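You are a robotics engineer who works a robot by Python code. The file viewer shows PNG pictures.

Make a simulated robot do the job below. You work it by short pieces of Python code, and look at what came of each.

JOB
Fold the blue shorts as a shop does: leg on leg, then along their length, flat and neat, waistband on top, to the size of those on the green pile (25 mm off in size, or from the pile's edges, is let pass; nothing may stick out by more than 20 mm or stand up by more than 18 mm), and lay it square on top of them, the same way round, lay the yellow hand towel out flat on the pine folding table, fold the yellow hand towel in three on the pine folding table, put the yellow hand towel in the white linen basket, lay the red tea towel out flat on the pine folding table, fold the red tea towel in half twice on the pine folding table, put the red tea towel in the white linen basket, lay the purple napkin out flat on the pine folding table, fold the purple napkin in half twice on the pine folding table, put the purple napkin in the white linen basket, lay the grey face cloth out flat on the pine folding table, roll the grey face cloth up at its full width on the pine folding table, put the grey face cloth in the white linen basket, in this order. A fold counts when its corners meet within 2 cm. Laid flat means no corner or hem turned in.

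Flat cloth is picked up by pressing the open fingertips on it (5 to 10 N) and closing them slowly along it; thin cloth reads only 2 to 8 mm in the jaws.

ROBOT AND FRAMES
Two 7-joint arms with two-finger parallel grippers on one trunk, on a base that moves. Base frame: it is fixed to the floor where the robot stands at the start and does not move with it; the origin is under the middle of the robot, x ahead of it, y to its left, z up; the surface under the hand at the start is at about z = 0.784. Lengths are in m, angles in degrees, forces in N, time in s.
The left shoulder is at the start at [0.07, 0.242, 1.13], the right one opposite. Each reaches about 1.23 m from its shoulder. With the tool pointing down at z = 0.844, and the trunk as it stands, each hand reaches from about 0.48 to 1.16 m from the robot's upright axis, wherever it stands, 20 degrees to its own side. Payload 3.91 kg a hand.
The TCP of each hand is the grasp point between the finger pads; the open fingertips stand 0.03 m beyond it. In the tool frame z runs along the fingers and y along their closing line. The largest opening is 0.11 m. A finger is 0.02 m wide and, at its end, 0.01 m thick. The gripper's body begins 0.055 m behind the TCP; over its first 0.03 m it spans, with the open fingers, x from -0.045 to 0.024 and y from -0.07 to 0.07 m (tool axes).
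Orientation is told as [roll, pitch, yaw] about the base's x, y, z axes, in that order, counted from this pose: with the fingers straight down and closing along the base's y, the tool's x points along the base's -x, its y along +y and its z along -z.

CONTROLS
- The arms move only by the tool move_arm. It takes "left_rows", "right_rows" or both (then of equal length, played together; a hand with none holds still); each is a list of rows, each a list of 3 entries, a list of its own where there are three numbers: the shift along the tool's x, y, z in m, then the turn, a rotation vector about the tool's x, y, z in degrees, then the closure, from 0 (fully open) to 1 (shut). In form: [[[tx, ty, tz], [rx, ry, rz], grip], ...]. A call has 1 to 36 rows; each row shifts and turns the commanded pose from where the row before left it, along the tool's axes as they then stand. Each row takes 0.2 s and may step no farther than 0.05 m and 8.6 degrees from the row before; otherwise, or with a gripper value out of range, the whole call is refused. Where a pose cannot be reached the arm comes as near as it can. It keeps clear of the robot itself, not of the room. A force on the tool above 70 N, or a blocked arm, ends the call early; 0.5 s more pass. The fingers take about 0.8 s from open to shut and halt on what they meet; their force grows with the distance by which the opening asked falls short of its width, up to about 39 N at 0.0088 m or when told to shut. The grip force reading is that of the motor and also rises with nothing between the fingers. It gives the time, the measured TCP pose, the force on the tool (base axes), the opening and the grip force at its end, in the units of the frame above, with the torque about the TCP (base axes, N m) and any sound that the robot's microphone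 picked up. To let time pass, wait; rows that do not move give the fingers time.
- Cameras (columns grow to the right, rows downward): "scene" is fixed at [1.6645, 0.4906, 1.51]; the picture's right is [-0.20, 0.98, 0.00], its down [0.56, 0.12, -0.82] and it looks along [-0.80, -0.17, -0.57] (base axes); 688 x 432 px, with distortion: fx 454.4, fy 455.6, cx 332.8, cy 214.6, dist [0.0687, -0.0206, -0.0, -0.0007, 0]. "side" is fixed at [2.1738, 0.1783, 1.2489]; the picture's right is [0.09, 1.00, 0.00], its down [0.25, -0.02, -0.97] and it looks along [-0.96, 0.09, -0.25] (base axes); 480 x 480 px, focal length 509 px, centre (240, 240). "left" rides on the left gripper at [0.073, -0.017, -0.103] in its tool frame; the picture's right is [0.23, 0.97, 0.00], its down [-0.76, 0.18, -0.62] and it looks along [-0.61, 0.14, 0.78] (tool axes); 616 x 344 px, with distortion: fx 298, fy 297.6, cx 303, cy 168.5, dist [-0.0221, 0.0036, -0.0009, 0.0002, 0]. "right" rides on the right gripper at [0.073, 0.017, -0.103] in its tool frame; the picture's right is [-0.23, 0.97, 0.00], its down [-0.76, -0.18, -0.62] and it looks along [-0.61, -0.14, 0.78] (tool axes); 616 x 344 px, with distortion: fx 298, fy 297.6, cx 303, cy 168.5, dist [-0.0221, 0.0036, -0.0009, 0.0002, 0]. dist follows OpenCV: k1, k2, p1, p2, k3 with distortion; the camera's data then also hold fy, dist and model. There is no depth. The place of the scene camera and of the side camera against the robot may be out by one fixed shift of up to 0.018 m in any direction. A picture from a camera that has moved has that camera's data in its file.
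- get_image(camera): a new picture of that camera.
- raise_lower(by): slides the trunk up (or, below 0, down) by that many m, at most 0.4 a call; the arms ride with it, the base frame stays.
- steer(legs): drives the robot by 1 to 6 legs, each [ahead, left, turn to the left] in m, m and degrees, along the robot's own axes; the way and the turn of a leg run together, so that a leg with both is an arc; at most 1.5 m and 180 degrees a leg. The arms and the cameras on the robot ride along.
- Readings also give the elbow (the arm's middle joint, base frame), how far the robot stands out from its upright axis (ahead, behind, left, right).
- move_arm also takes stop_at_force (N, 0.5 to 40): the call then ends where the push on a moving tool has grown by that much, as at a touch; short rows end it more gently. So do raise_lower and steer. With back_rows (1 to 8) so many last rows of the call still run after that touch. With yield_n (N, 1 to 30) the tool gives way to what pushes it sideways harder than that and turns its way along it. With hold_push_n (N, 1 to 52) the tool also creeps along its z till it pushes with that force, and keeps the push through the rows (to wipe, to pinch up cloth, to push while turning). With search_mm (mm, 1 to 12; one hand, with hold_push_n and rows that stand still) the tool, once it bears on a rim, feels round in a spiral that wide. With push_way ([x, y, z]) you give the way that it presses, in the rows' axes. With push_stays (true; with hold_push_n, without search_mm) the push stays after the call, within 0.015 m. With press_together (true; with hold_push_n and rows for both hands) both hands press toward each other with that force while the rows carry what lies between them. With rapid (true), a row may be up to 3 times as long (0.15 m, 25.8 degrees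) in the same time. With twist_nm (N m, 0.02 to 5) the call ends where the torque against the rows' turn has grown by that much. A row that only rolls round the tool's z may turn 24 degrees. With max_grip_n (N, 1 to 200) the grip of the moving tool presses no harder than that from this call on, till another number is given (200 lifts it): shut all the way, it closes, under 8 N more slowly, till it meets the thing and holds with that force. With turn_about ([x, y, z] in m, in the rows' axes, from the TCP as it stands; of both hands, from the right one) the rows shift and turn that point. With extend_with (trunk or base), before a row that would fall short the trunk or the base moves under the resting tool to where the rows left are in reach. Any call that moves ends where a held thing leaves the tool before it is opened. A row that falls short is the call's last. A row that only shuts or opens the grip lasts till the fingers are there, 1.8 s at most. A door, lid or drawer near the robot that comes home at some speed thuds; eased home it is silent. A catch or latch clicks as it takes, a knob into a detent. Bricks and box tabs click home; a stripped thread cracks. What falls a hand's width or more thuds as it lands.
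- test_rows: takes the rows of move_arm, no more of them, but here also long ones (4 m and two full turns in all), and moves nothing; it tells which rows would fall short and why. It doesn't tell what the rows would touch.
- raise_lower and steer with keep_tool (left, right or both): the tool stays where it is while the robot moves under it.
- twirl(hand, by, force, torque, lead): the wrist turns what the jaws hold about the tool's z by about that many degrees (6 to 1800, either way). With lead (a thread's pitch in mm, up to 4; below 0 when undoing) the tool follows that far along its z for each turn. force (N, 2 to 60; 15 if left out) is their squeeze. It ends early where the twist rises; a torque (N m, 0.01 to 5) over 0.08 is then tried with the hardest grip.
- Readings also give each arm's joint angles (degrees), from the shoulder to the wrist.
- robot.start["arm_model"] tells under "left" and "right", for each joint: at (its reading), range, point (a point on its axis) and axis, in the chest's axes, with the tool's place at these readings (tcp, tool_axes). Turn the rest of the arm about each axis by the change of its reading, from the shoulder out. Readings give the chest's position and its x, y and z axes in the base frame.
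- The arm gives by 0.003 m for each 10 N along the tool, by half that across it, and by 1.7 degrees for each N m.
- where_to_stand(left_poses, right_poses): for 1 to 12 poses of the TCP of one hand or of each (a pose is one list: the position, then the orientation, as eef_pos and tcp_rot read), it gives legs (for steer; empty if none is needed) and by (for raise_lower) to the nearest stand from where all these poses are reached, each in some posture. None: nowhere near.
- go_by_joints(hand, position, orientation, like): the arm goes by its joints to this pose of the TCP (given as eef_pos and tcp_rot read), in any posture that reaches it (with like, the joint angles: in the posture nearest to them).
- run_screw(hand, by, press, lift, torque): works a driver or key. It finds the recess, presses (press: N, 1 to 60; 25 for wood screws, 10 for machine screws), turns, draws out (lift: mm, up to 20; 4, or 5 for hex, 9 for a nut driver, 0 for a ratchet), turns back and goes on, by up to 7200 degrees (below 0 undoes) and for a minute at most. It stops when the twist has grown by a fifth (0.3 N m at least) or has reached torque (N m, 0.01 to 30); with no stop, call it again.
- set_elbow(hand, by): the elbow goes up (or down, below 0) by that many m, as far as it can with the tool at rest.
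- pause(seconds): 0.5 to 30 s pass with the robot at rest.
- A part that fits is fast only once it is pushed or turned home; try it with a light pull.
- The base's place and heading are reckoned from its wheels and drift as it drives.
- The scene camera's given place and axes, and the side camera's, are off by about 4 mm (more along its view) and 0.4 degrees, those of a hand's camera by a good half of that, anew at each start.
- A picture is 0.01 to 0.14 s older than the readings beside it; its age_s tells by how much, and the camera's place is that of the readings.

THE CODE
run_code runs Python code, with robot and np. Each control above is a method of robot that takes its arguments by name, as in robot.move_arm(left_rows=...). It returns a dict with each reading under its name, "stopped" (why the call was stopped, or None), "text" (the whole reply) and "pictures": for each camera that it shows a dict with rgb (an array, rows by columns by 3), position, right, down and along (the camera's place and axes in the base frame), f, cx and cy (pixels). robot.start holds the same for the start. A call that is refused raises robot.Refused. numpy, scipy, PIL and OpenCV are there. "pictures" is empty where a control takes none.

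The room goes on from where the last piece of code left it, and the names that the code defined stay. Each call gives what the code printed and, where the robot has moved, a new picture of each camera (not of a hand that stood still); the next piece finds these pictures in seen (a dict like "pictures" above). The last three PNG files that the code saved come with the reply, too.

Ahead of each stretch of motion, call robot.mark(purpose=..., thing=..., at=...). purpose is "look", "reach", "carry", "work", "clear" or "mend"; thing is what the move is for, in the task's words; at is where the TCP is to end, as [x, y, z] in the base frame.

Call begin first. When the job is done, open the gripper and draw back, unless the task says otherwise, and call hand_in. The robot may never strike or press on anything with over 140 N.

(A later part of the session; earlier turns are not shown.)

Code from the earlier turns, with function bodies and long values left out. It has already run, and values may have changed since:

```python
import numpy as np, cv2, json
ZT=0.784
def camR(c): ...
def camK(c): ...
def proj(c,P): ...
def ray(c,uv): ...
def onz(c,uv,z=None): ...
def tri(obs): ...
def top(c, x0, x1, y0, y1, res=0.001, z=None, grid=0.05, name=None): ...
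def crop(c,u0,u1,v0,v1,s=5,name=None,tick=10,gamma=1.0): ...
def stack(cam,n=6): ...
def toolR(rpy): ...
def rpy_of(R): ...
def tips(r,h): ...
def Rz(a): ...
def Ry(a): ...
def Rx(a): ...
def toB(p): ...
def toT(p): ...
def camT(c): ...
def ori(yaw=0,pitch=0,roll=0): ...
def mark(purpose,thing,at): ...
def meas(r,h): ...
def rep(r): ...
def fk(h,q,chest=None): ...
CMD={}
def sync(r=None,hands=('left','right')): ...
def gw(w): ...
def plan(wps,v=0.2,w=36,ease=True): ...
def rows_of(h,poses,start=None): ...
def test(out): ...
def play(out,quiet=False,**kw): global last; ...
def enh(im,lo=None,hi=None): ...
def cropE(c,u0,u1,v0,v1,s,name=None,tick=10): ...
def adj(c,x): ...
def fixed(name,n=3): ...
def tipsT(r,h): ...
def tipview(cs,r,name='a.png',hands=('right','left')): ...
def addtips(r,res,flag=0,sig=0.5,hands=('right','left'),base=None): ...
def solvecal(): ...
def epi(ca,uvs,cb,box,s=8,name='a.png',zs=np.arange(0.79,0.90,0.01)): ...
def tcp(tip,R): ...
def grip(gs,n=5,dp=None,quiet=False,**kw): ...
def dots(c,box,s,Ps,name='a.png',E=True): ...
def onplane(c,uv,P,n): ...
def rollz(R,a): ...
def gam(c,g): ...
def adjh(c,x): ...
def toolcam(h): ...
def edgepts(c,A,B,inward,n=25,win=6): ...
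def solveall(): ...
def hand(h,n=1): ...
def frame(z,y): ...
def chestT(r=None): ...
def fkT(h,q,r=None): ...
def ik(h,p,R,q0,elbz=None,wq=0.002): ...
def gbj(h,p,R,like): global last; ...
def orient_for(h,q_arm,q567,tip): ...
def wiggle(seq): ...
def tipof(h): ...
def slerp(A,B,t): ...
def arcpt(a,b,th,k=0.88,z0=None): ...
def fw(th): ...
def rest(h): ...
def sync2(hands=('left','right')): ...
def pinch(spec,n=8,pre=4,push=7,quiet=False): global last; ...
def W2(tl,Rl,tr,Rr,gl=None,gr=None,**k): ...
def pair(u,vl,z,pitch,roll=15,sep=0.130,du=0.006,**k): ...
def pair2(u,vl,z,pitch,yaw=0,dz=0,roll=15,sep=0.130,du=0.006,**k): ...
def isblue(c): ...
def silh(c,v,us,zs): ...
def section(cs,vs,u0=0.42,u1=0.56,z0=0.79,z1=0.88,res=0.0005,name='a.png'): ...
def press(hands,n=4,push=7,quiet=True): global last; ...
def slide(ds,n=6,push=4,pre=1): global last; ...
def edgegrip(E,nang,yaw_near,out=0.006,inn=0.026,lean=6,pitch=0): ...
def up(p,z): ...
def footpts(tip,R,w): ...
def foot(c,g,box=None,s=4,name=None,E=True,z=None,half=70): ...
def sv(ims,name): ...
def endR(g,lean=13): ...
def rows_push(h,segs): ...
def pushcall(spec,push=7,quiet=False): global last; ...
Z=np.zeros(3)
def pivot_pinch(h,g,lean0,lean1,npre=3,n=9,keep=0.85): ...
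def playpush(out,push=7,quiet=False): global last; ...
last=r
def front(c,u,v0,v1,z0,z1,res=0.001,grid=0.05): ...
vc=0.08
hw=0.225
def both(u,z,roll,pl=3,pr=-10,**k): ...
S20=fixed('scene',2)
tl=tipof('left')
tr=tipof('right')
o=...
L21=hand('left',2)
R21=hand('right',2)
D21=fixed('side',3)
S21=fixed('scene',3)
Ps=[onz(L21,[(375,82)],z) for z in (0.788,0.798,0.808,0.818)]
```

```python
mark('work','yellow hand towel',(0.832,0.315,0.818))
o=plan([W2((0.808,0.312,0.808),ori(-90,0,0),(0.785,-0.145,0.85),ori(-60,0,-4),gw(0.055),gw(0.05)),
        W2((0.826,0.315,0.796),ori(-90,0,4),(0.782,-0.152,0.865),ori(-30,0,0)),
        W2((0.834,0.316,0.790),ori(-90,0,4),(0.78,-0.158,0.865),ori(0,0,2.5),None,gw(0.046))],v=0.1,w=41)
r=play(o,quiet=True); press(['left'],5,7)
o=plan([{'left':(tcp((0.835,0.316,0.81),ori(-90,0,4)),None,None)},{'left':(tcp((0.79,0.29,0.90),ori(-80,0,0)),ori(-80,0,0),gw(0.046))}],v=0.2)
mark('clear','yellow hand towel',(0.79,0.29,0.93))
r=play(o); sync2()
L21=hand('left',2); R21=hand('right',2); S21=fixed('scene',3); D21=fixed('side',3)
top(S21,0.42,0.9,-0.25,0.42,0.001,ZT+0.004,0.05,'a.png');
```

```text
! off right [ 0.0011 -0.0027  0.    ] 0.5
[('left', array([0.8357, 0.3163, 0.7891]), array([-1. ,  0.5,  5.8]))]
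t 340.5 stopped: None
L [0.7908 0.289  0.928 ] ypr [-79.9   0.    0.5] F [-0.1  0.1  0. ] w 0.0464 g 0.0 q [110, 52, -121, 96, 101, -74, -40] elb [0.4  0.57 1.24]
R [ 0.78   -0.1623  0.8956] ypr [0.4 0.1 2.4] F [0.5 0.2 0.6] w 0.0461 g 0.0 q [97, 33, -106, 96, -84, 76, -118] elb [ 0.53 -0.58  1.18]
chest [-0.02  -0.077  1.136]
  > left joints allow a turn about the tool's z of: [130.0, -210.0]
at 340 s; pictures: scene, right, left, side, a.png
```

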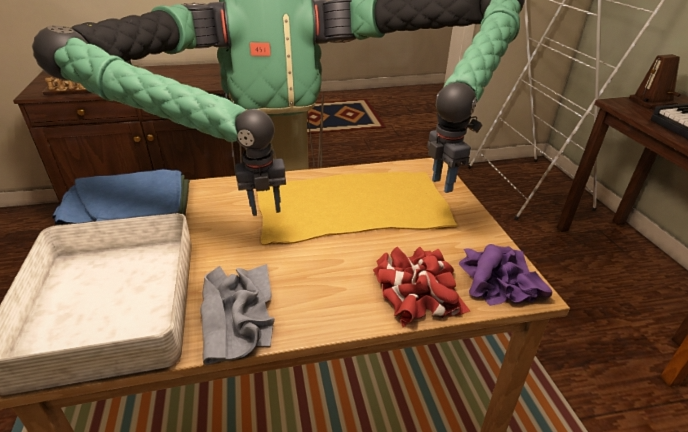

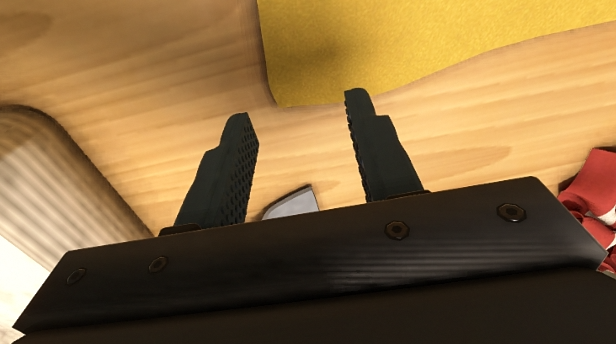

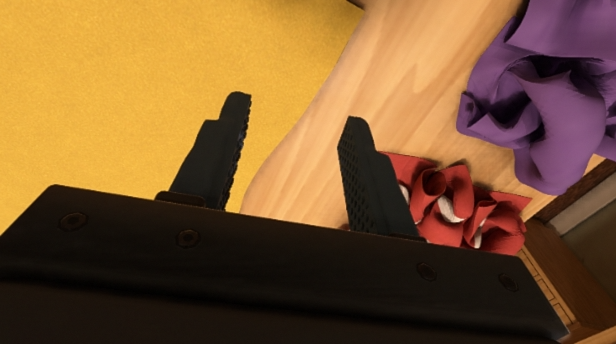

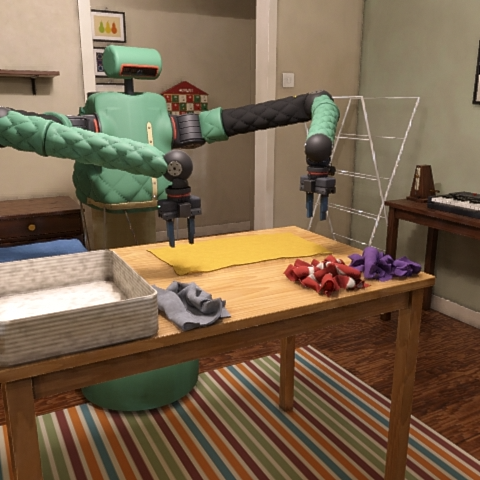

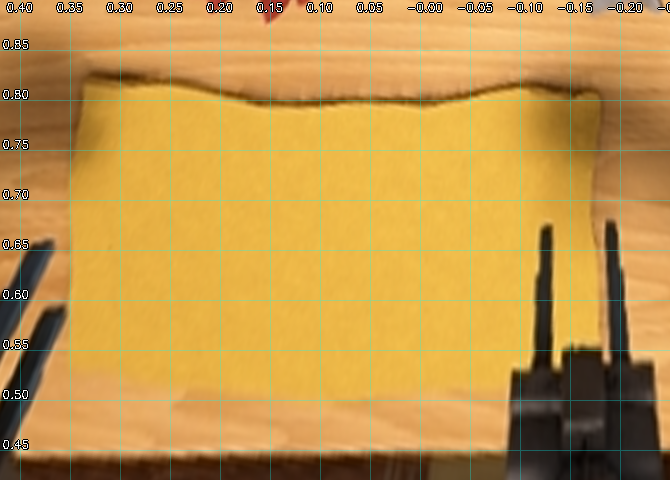

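```python
o=plan([{'left':(tcp((0.64,0.06,0.92),ori(-40,0,0)),ori(-40,0,0),None)},{'left':(tcp((0.548,-0.16,0.865),ori(0,0,2.5)),ori(0,0,2.5),gw(0.046))}],v=0.25,w=41)
mark('reach','yellow hand towel',(0.548,-0.16,0.82))
r=play(o); sync2()
L22=hand('left',3); R22=hand('right',3); S22=fixed('scene',3)
def yel(c):
    f=c['rgb'].astype(np.float32); b=f[...,2]/(f[...,0]+f[...,1]+1)*2
    d=dict(c); g=np.clip((b-0.15)/0.5*255,0,255).astype(np.uint8); d['rgb']=np.dstack([g]*3); return d
top(yel(S22),0.46,0.86,-0.25,0.42,0.0007,ZT+0.004,0.05,'a.png')
sv([top(L22,0.48,0.62,-0.23,-0.09,0.0003,ZT+0.004,0.01),top(R22,0.70,0.84,-0.23,-0.09,0.0003,ZT+0.004,0.01)],'b.png')
```

```text
t 344.0 stopped: None
L [ 0.5474 -0.162   0.8951] ypr [0.  0.5 2.5] F [ 0.3 -0.8 -0.1] w 0.0464 g 0.0 q [112, 15, -119, 118, 101, -63, 94] elb [0.55 0.27 1.32]
R [ 0.78   -0.1647  0.8945] ypr [0.5 0.1 2.5] F [-0.2 -0.5 -0.3] w 0.0461 g 0.0 q [97, 33, -106, 96, -84, 76, -118] elb [ 0.53 -0.58  1.18]
chest [-0.02  -0.08   1.136]
  > left joints allow a turn about the tool's z of: [260.0, -80.0]
at 344 s; pictures: scene, left, side, a.png, b.png
```

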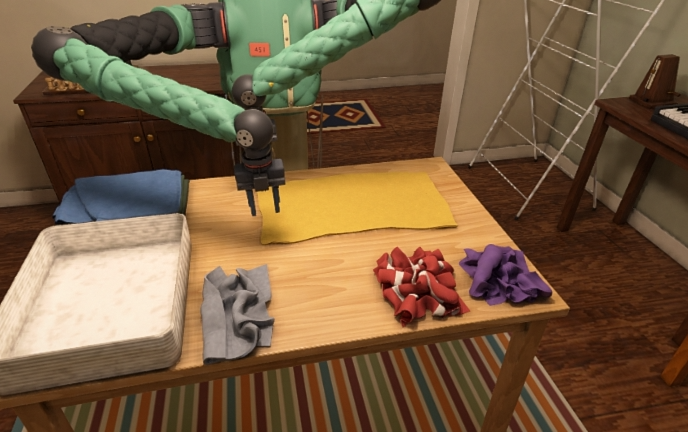

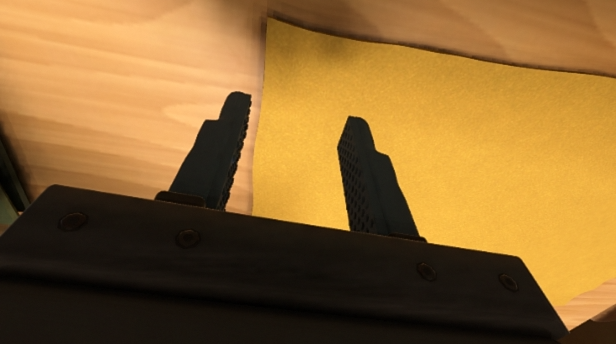

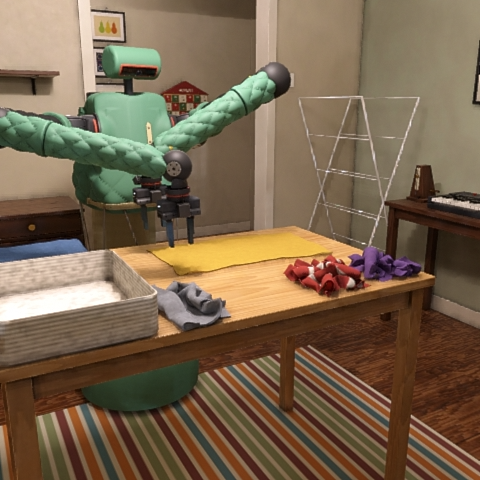

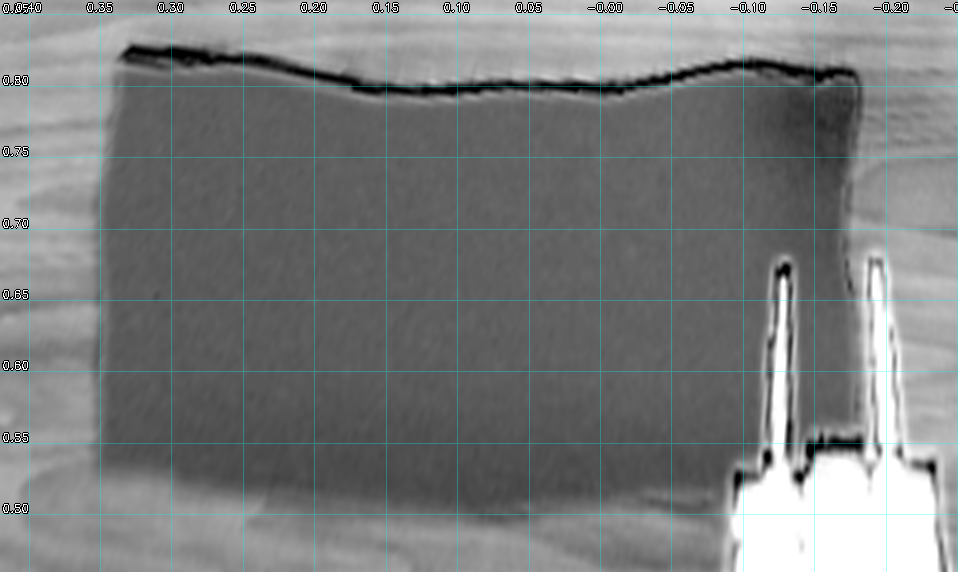

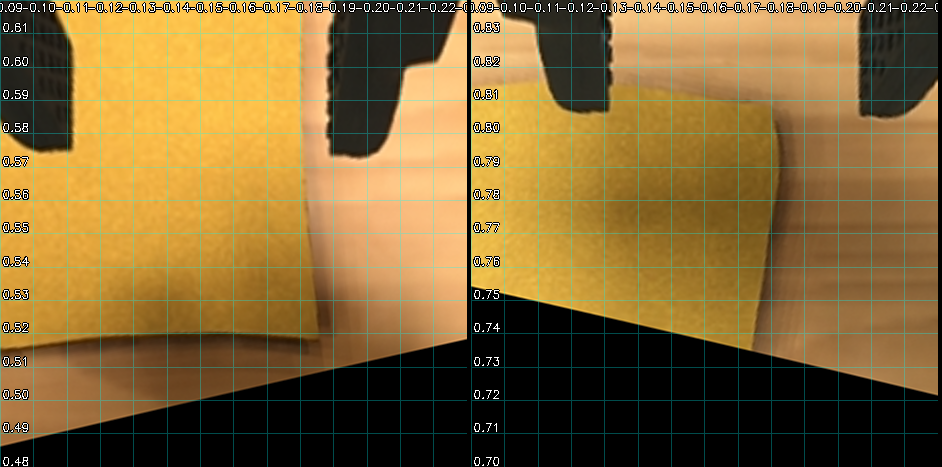

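```python
gl=edgegrip((0.543,-0.183),-90,0,out=0.006,inn=0.037,lean=2.5); gr=edgegrip((0.784,-0.181),-90,0,out=0.007,inn=0.037,lean=2.5)
def descend(gl,gr,z=0.7915,v=0.1):
    return plan([W2(up(gl['tip'],z+0.012),gl['R'],up(gr['tip'],z+0.012),gr['R'],gw(gl['w']),gw(gr['w'])),W2(up(gl['tip'],z),gl['R'],up(gr['tip'],z),gr['R'],v=0.04)],v=v)
r=play(descend(gl,gr),quiet=True)
r=playpush({'left':pivot_pinch('left',gl,2.5,2.5,4,8),'right':pivot_pinch('right',gr,2.5,2.5,4,8)},7)
L22=hand('left',2); R22=hand('right',2)
sv([cropE(L22,215,395,30,200,3),cropE(R22,215,395,30,200,3)],'a.png')
```

```text
! off left [ 0.0013  0.0032 -0.0003] 0.2
t 349.6 stopped: None
L [ 0.5436 -0.1471  0.8171] ypr [ 0.2 -0.5  2.6] F [ 0.9 -1.1  7.8] w 0.007 g 5.7 q [108, 14, -124, 118, 93, -59, 98] elb [0.57 0.26 1.28]
R [ 0.7847 -0.1468  0.8166] ypr [0.2 0.  2.6] F [-1.2 -1.8  7.1] w 0.0046 g 39.2 q [92, 30, -107, 94, -88, 72, -118] elb [ 0.54 -0.56  1.14]
chest [-0.02  -0.08   1.138]
  > left joints allow a turn about the tool's z of: [270.0, -70.0]
  > right joints allow a turn about the tool's z of: [290.0, -50.0]
left tip [ 0.5438 -0.1457  0.7871]
right tip [ 0.7847 -0.1454  0.7866]
at 350 s; pictures: scene, right, left, side, a.png
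```

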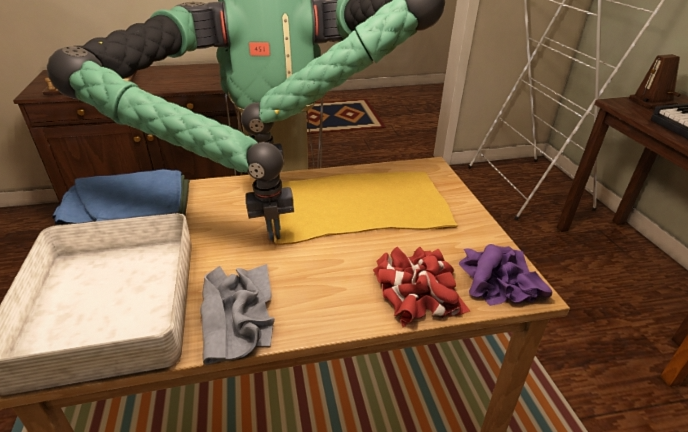

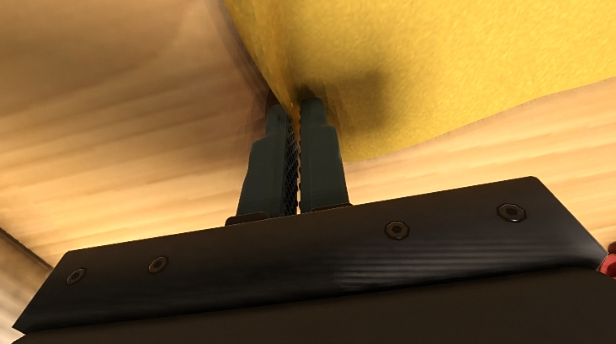

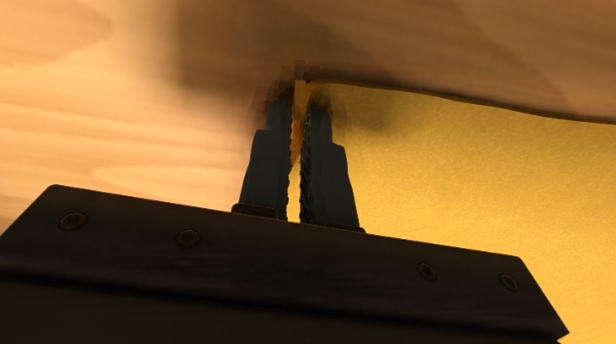

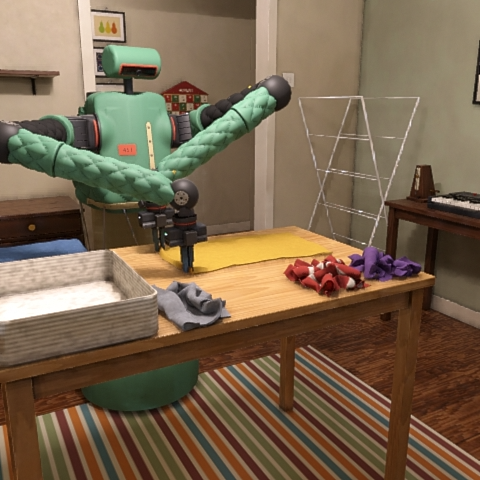

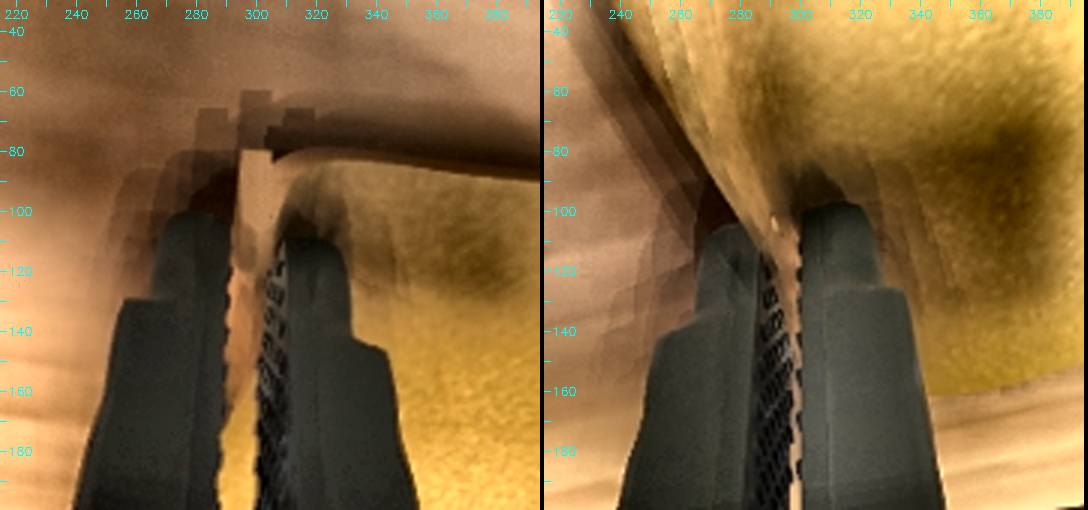

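```python
GN=[35]
def tighten(hands,n=2):
    global last
    GN[0]=37 if GN[0]==35 else 35
    r=robot.move_arm(**{h+'_rows':[[[0,0,-0.0015],[0,0,0],1.0]]*n for h in hands},max_grip_n=GN[0]); last=r
    print([(h,r[h+'_grip_width'],r[h+'_grasp_force']) for h in hands]); sync(r,hands)
    for h in hands: CMD[h][2]=1.0
def foldpath(ends,Rend,k=0.9,ths=(25,55,90,125,155,180),v=0.16,Rmid=None):
    A={h:tipof(h) for h in ends}; R0_={h:CMD[h][1] for h in ends}; wps=[]
    for th in ths:
        d={}
        for h in ends:
            s=np.clip((th-40)/125,0,1); R=slerp(R0_[h],Rend[h],s)
            d[h]=(tcp(arcpt(A[h].copy(),np.array(ends[h],float),th,k),R),R,1.0)
        if th==180: d['v']=v*0.6
        wps.append(d)
    return plan(wps,v=v)
mark('work','yellow hand towel',(0.532,0.14,0.827))
tighten(['left','right'],3)
Re=ori(0,0,-35)
o=foldpath({'left':(0.533,0.126,0.803),'right':(0.774,0.126,0.803)},{'left':Re,'right':Re})
r=play(o); sync2()
S23=fixed('scene',2); top(S23,0.46,0.86,-0.15,0.42,0.0008,ZT+0.006,0.05,'a.png');
```

```text
[('left', 0.0065, 4.0), ('right', 0.0044, 39.3)]
t 354.0 stopped: None
L [0.5354 0.1445 0.8248] ypr [ -0.5   0.  -34.8] F [ 0.6 -0.3  0. ] w 0.0044 g 38.7 q [102, 66, -124, 129, 103, -40, 48] elb [0.3  0.65 1.16]
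R [0.7755 0.147  0.8276] ypr [ -0.4  -0.2 -34.8] F [0.3 0.5 0.8] w 0.0041 g 39.0 q [94, -12, -116, 60, -84, 101, -110] elb [ 0.57 -0.17  1.15]
chest [-0.022 -0.074  1.133]
  > left joints allow a turn about the tool's z of: [220.0, -130.0]
  > right joints allow a turn about the tool's z of: [280.0, -60.0]
  ! off left [ 0.0024  0.0013 -0.0028] 0.5
  ! off right [0.0015 0.0038 0.    ] 0.5
at 354 s; pictures: scene, right, left, side, a.png
```

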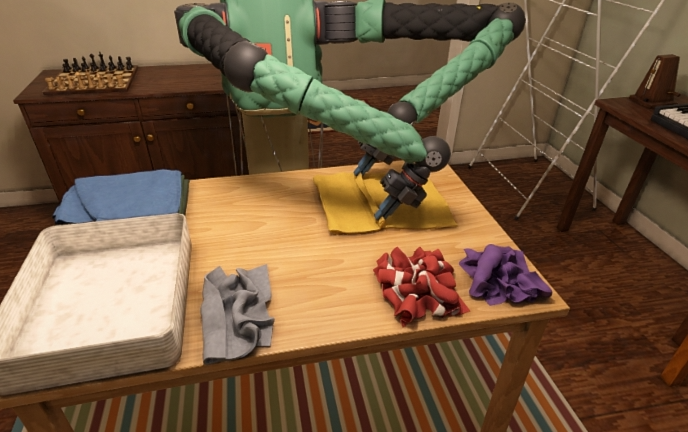

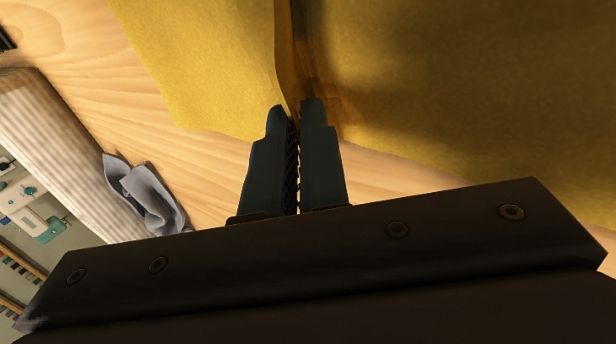

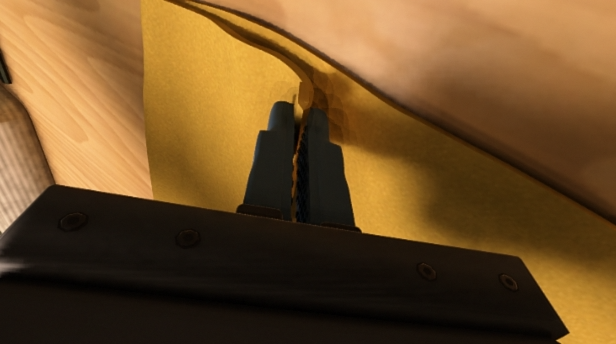

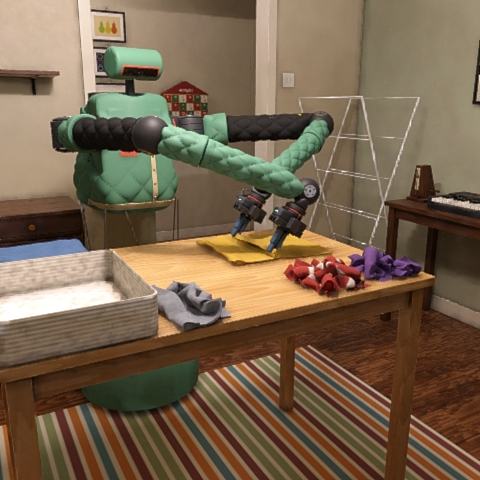

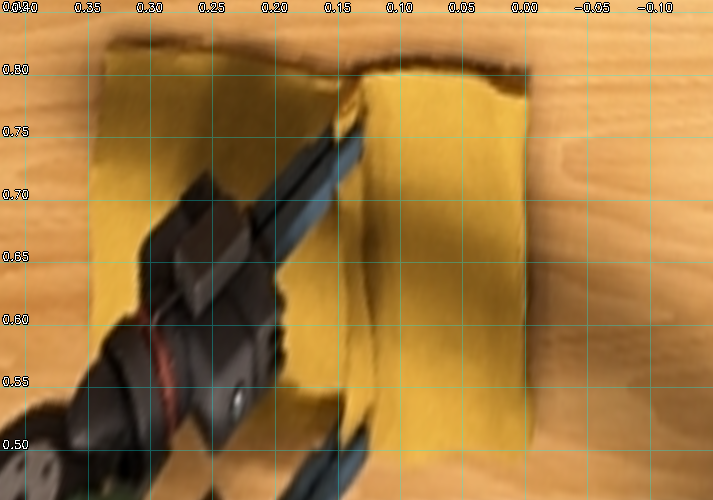

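```python
tl=tipof('left'); tr=tipof('right')
mark('clear','yellow hand towel',(0.55,0.22,0.90))
d=np.array([0,-0.002,0.007]); d2=np.array([0,0.012,0.02])
o=plan([W2(tl+d,ori(0,0,-30),tr+d,ori(0,0,-30),gw(0.03),gw(0.03),n=3),
        W2(tl+d2,ori(0,0,-22),tr+d2,ori(0,0,-22),gw(0.05),gw(0.05),n=2),
        W2((0.54,0.20,0.875),ori(0,0,-10),(0.782,0.20,0.875),ori(0,0,-10),gw(0.05),gw(0.05))],v=0.15)
r=play(o); sync2()
L23=hand('left',2); R23=hand('right',2); S23=fixed('scene',3)
top(S23,0.46,0.86,-0.15,0.42,0.0008,ZT+0.008,0.05,'a.png')
sv([top(L23,0.46,0.64,0.09,0.27,0.0004,ZT+0.008,0.01),top(R23,0.70,0.88,0.09,0.27,0.0004,ZT+0.008,0.01)],'b.png')
```

```text
t 357.0 stopped: None
L [0.5418 0.2034 0.9045] ypr [  0.3   0.1 -10.5] F [ 0.1 -0.2  0.4] w 0.05 g 0.1 q [115, 66, -125, 131, 96, -66, 61] elb [0.29 0.65 1.22]
R [0.7818 0.2002 0.9038] ypr [  0.3   0.2 -10. ] F [-0.5 -0.5  0. ] w 0.0497 g 0.0 q [96, -7, -105, 65, -80, 88, -110] elb [ 0.58 -0.22  1.18]
chest [-0.022 -0.074  1.129]
  > left joints allow a turn about the tool's z of: [230.0, -110.0]
  > right joints allow a turn about the tool's z of: [290.0, -60.0]
  ! off left [ 0.0018 -0.0018 -0.    ] 0.6
  ! off right [-0.0002 -0.005  -0.0007] 0.4
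at 357 s; pictures: scene, right, left, side, a.png, b.png
```

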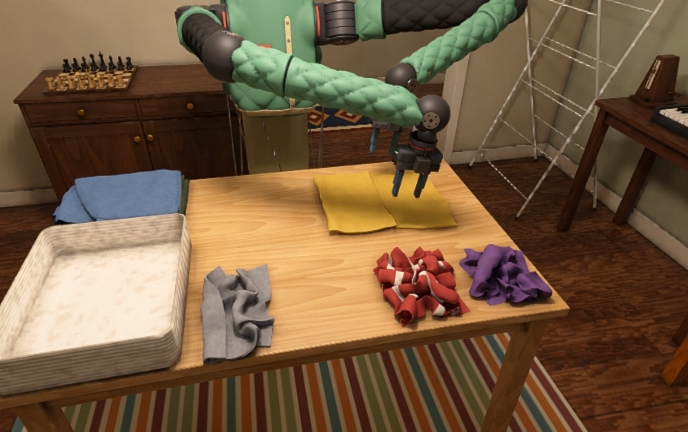

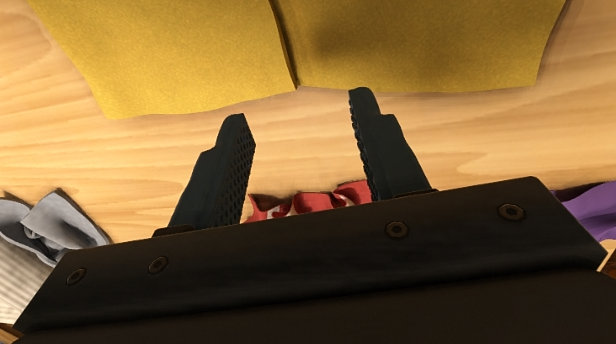

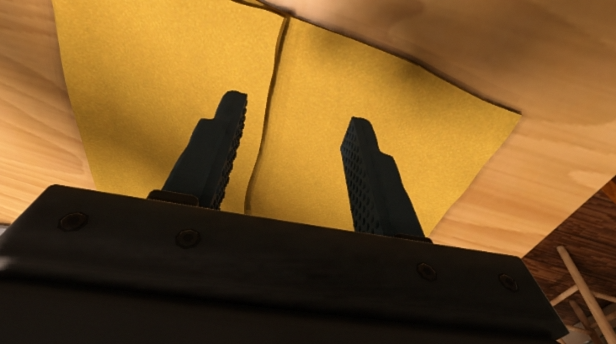

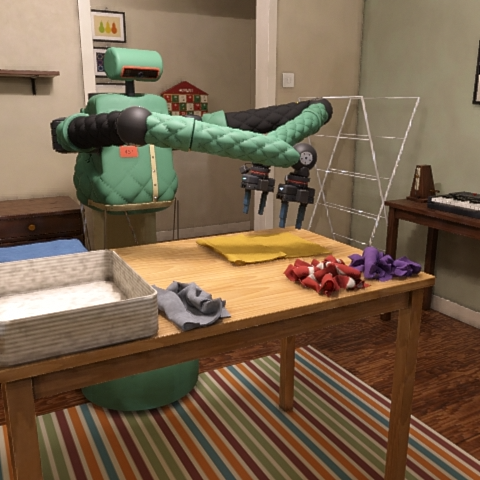

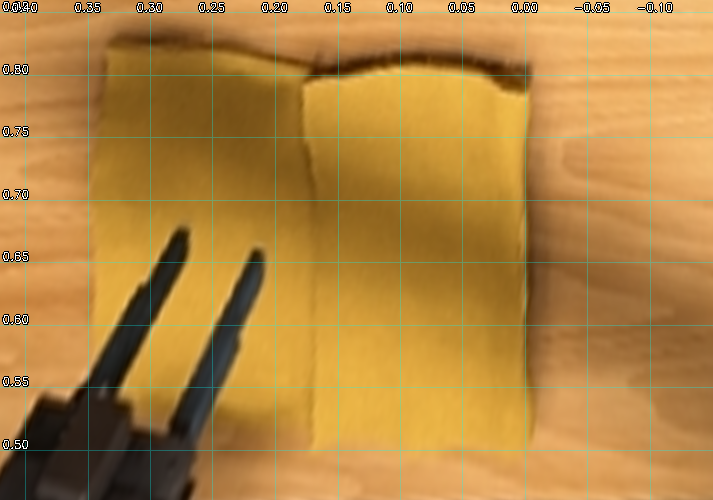

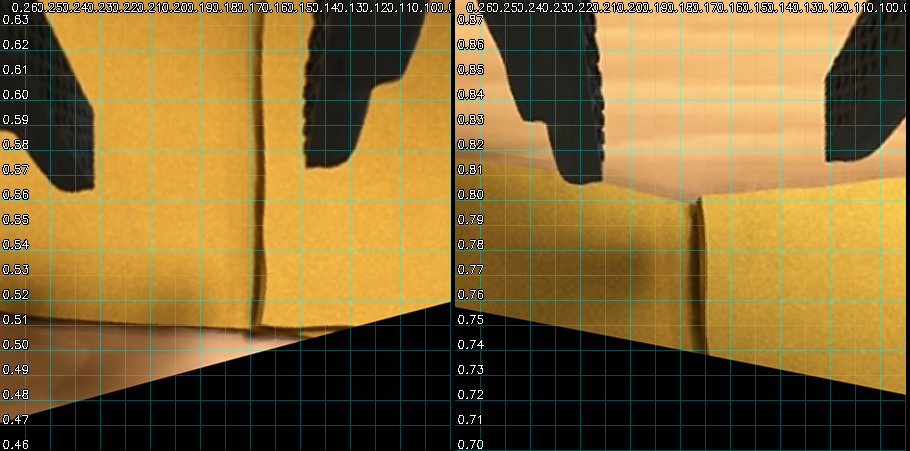

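```python
gl=edgegrip((0.556,0.350),90,0,out=0.006,inn=0.037,lean=2.5)
Rr=ori(0,0,-3)
mark('mend','yellow hand towel',(0.768,0.138,0.82))
o=plan([W2((0.55,0.29,0.87),gl['R'],(0.77,0.15,0.82),Rr,gw(gl['w']),gw(0.08)),W2(up(gl['tip'],0.855),gl['R'],(0.768,0.146,0.794),Rr,v=0.08)],v=0.14)
r=play(o,quiet=True)
r=pushcall({'right':[(4,Z,None),(5,(0,-0.008,0),gw(0.097))]},push=6,quiet=True)
gr=edgegrip((0.795,0.337),88,0,out=0.007,inn=0.037,lean=2.5)
t=tipof('right')
o=plan([{'right':(tcp(up(t,0.815),Rr),Rr,None)},{'right':(tcp((0.78,0.22,0.865),gr['R']),gr['R'],gw(0.06))}],v=0.16)
mark('reach','yellow hand towel',up(gr['tip'],0.82))
r=play(o); sync2()
L23=hand('left',2); R23=hand('right',2); S23=fixed('scene',3)
top(S23,0.46,0.86,-0.1,0.42,0.0008,ZT+0.008,0.05,'a.png')
sv([top(L23,0.48,0.62,0.26,0.40,0.0004,ZT+0.004,0.02),top(R23,0.72,0.86,0.10,0.38,0.0004,ZT+0.006,0.02)],'b.png')
```

```text
! off left [0.0019 0.0029 0.0021] 0.3
right tip [0.7692 0.1393 0.7909]
t 362.8 stopped: None
L [0.5581 0.3384 0.8874] ypr [-0.1  0.3 -2.4] F [0.9 0.8 0.2] w 0.0428 g 0.1 q [113, 76, -123, 125, 90, -77, 48] elb [0.22 0.68 1.17]
R [0.7795 0.221  0.8917] ypr [-2.   0.1 -3.1] F [-0.1 -0.5 -0.3] w 0.0599 g 0.0 q [94, -6, -102, 65, -82, 83, -108] elb [ 0.59 -0.23  1.16]
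chest [-0.023 -0.073  1.131]
  > right joints allow a turn about the tool's z of: [300.0, -60.0]
  ! off right [-0.0005 -0.0003 -0.0033] 0.6
at 363 s; pictures: scene, right, left, side, a.png, b.png
```

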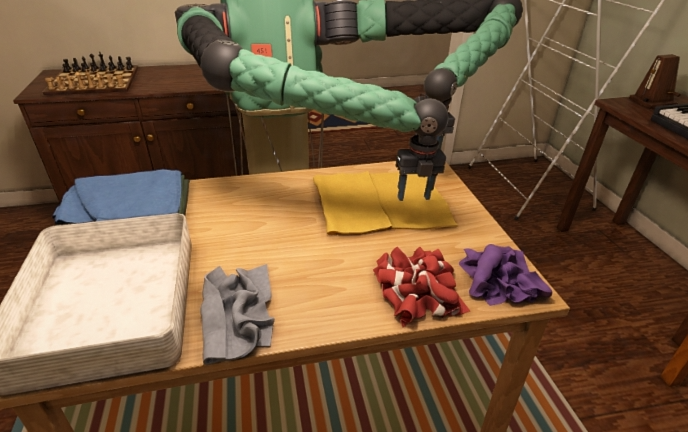

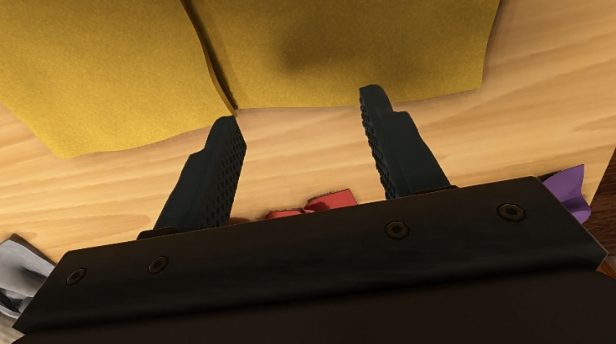

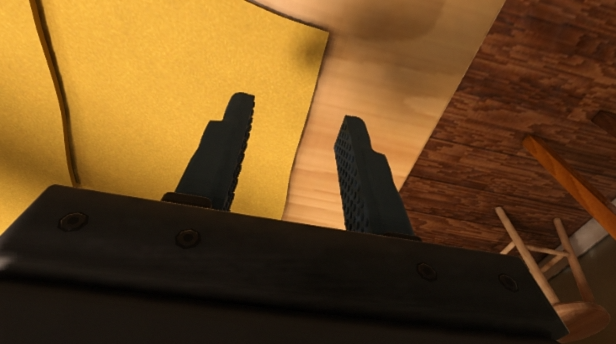

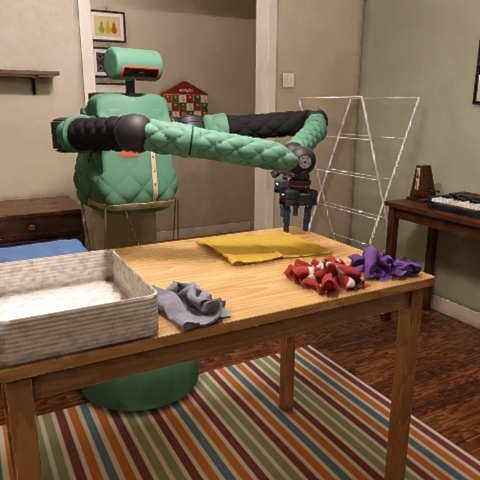

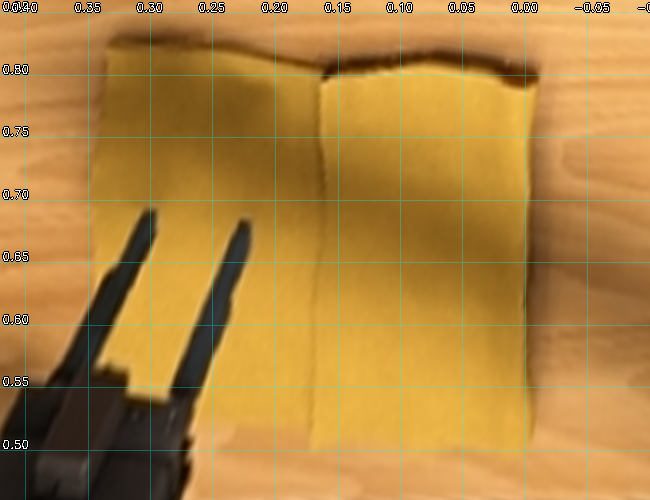

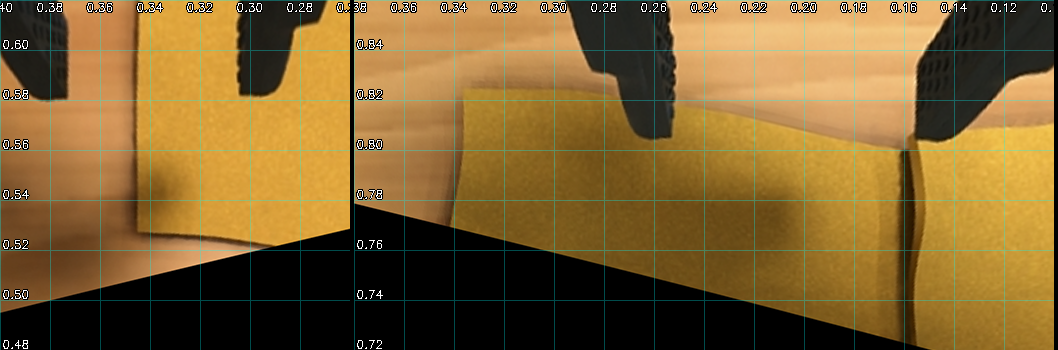

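```python
gl=edgegrip((0.552,0.3452),90,0,out=0.006,inn=0.037,lean=2.5); gr=edgegrip((0.799,0.338),86,0,out=0.007,inn=0.037,lean=2.5)
o=plan([W2(up(gl['tip'],0.83),gl['R'],up(gr['tip']+[-0.004,-0.025,0],0.84),gr['R'],gw(gl['w']),gw(gr['w'])),
        W2(up(gl['tip'],0.803),gl['R'],up(gr['tip'],0.803),gr['R']),W2(up(gl['tip'],0.7915),gl['R'],up(gr['tip'],0.7915),gr['R'],v=0.04)],v=0.13)
r=play(o,quiet=True)
r=playpush({'left':pivot_pinch('left',gl,2.5,2.5,4,8),'right':pivot_pinch('right',gr,2.5,2.5,4,8)},7)
L22=hand('left',2); R22=hand('right',2)
sv([cropE(L22,215,395,30,200,3),cropE(R22,215,395,30,200,3)],'a.png')
```

```text
! off left [ 0.0021  0.0019 -0.0017] 0.3
t 367.6 stopped: None
L [0.5545 0.3138 0.8173] ypr [-0.2 -0.4 -2.6] F [0.1 1.9 5.4] w 0.0064 g 6.6 q [103, 73, -121, 126, 84, -71, 52] elb [0.24 0.67 1.16]
R [0.7959 0.3068 0.8174] ypr [-4.   0.3 -2.3] F [-0.1  2.1  7.6] w 0.0042 g 38.7 q [87, -18, -104, 46, -83, 81, -112] elb [ 0.56 -0.11  1.1 ]
chest [-0.023 -0.073  1.134]
  > left joints allow a turn about the tool's z of: [220.0, -120.0]
  > right joints allow a turn about the tool's z of: [280.0, -60.0]
left tip [0.5547 0.3125 0.7873]
right tip [0.7957 0.3056 0.7874]
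at 368 s; pictures: scene, right, left, side, a.png
```

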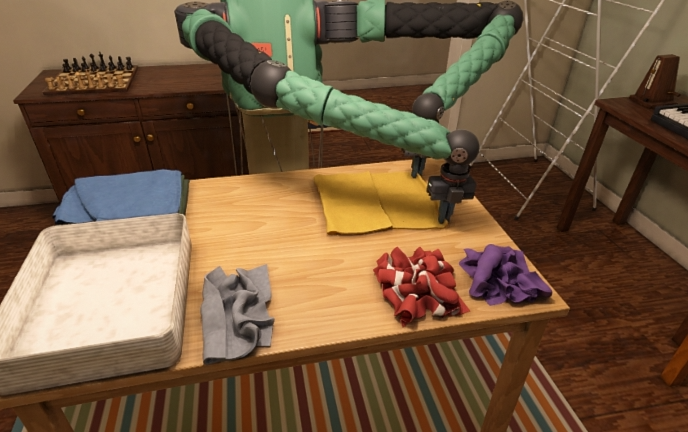

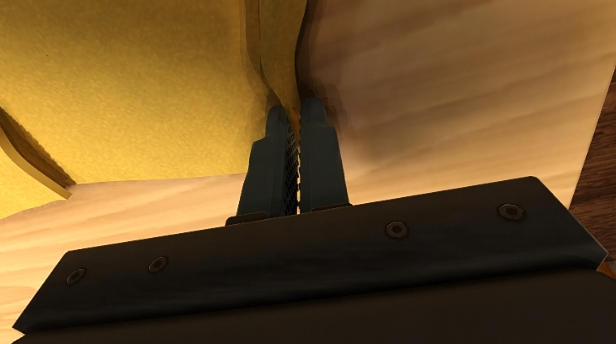

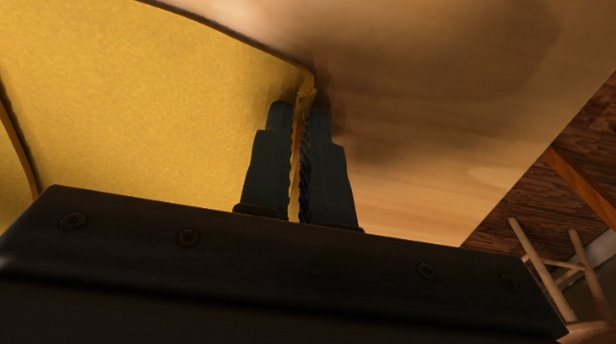

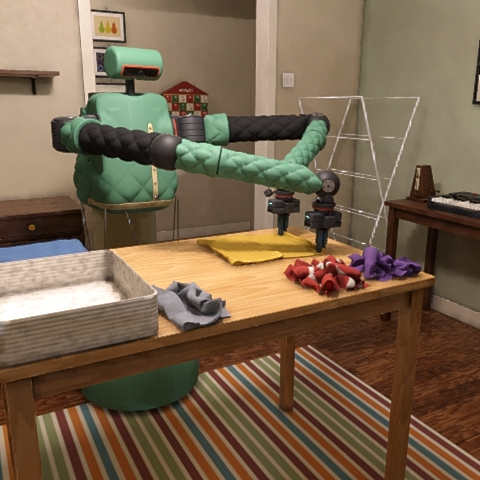

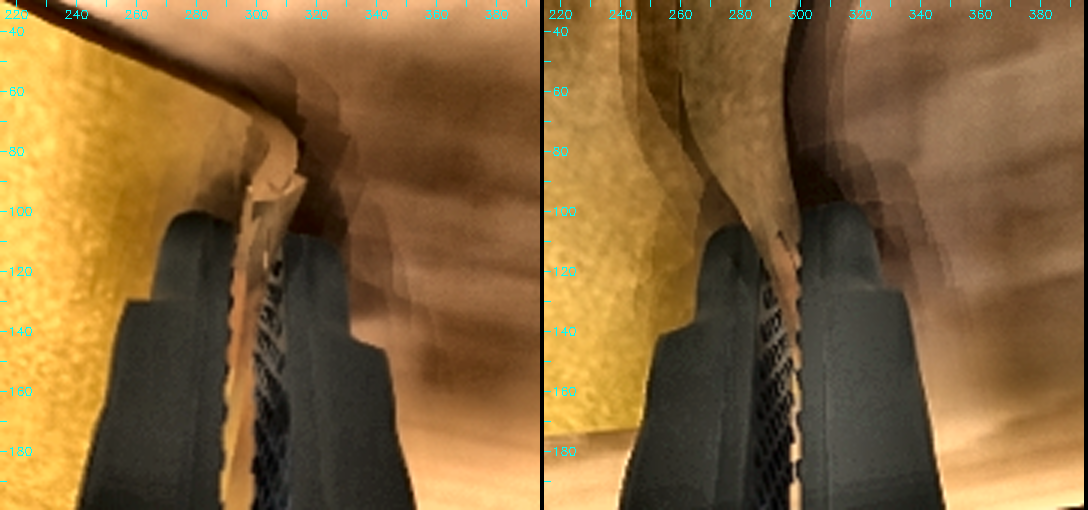

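```python
mark('work','yellow hand towel',(0.535,0.022,0.833))
tighten(['left','right'],3)
Re=ori(0,0,35)
o=foldpath({'left':(0.535,0.039,0.809),'right':(0.774,0.033,0.809)},{'left':Re,'right':Re})
r=play(o); sync2()
S23=fixed('scene',2); top(S23,0.46,0.86,-0.1,0.3,0.0008,ZT+0.008,0.05,'a.png'); print(tipof('left'),tipof('right'))
```

```text
[('left', 0.0041, 39.4), ('right', 0.0041, 39.3)]
t 372.8 stopped: None
L [0.5363 0.0224 0.8343] ypr [ 0.3  0.2 34.7] F [-0.7  0.4 -0.2] w 0.0039 g 39.4 q [102, 24, -121, 123, 90, -97, 96] elb [0.55 0.36 1.22]
R [0.7725 0.0164 0.8329] ypr [-0.2 -0.2 35. ] F [-0.3  0.  -0.4] w 0.0041 g 39.1 q [80, 27, -92, 93, -83, 53, -120] elb [ 0.55 -0.53  1.04]
chest [-0.021 -0.078  1.131]
  > left joints allow a turn about the tool's z of: [260.0, -70.0]
  > right joints allow a turn about the tool's z of: [350.0, -50.0]
[0.53420219 0.0400761  0.80907417] [0.77323806 0.03409151 0.80779962]
at 373 s; pictures: scene, right, left, side, a.png
```

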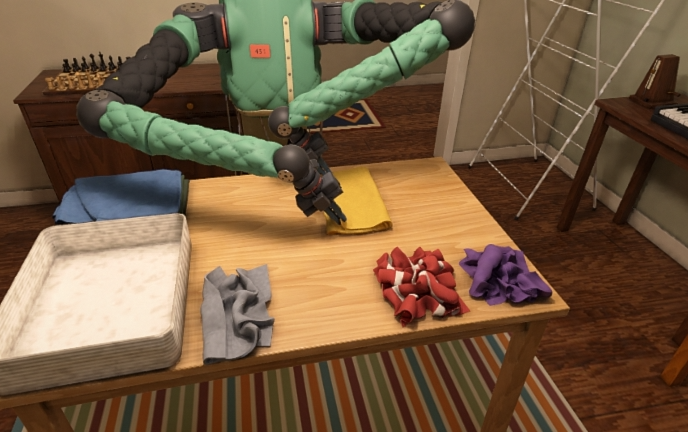

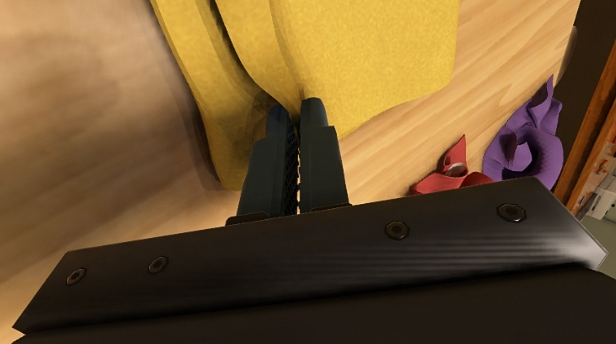

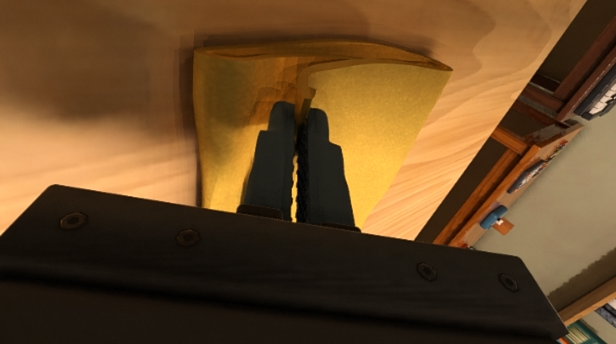

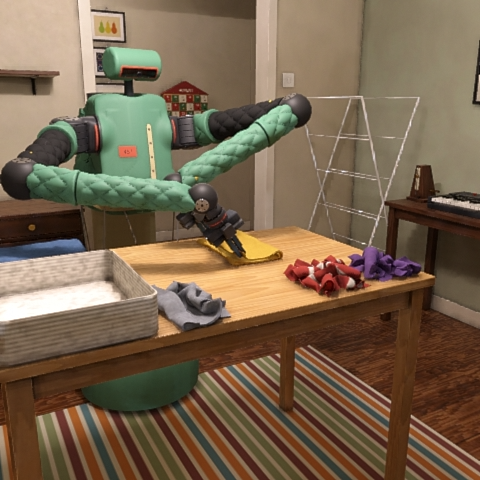

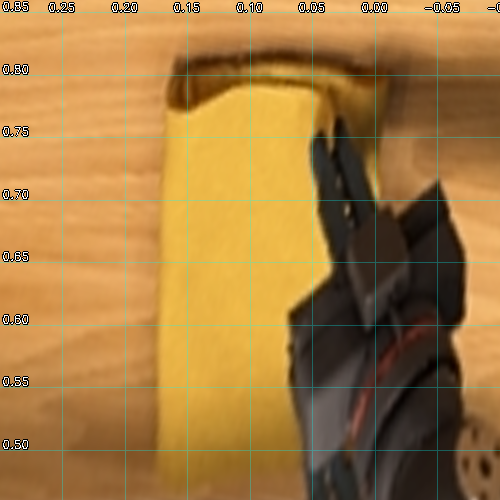

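```python
tl=tipof('left'); tr=tipof('right')
mark('clear','yellow hand towel',(0.55,0.0,0.91))
d=np.array([0,0.002,0.007]); d2=np.array([0,-0.012,0.02])
o=plan([W2(tl+d,ori(0,0,30),tr+d,ori(0,0,30),gw(0.03),gw(0.03),n=3),
        W2(tl+d2,ori(0,0,22),tr+d2,ori(0,0,22),gw(0.05),gw(0.05),n=2),
        W2((0.545,0.01,0.88),ori(0,0,10),(0.765,0.005,0.88),ori(0,0,10),gw(0.05),gw(0.05))],v=0.15)
r=play(o); sync2()
L24=hand('left',3); R24=hand('right',3); S24=fixed('scene',3); D24=fixed('side',3)
sv([top(L24,0.46,0.64,-0.05,0.21,0.0005,ZT+0.012,0.02),top(R24,0.68,0.86,-0.05,0.21,0.0005,ZT+0.012,0.02)],'b.png')
sv([cropE(S24,310,410,160,245,6),cropE(D24,190,300,220,275,6)],'a.png')
```

```text
t 375.0 stopped: None
L [0.5446 0.0063 0.9095] ypr [ 0.2  0.  10.3] F [ 0.7 -0.4  0.5] w 0.0503 g 0.1 q [104, 36, -110, 127, 92, -84, 89] elb [0.5  0.45 1.23]
R [ 0.7654 -0.0011  0.9067] ypr [ 0.   0.2 10.2] F [0.2 0.1 0. ] w 0.0501 g 0.0 q [92, 22, -98, 92, -84, 74, -110] elb [ 0.57 -0.49  1.15]
chest [-0.021 -0.078  1.134]
  > left joints allow a turn about the tool's z of: [260.0, -80.0]
  > right joints allow a turn about the tool's z of: [310.0, -60.0]
  ! off right [ 0.0004 -0.0009 -0.0028] 0.3
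at 375 s; pictures: scene, right, left, side, b.png, a.png
```

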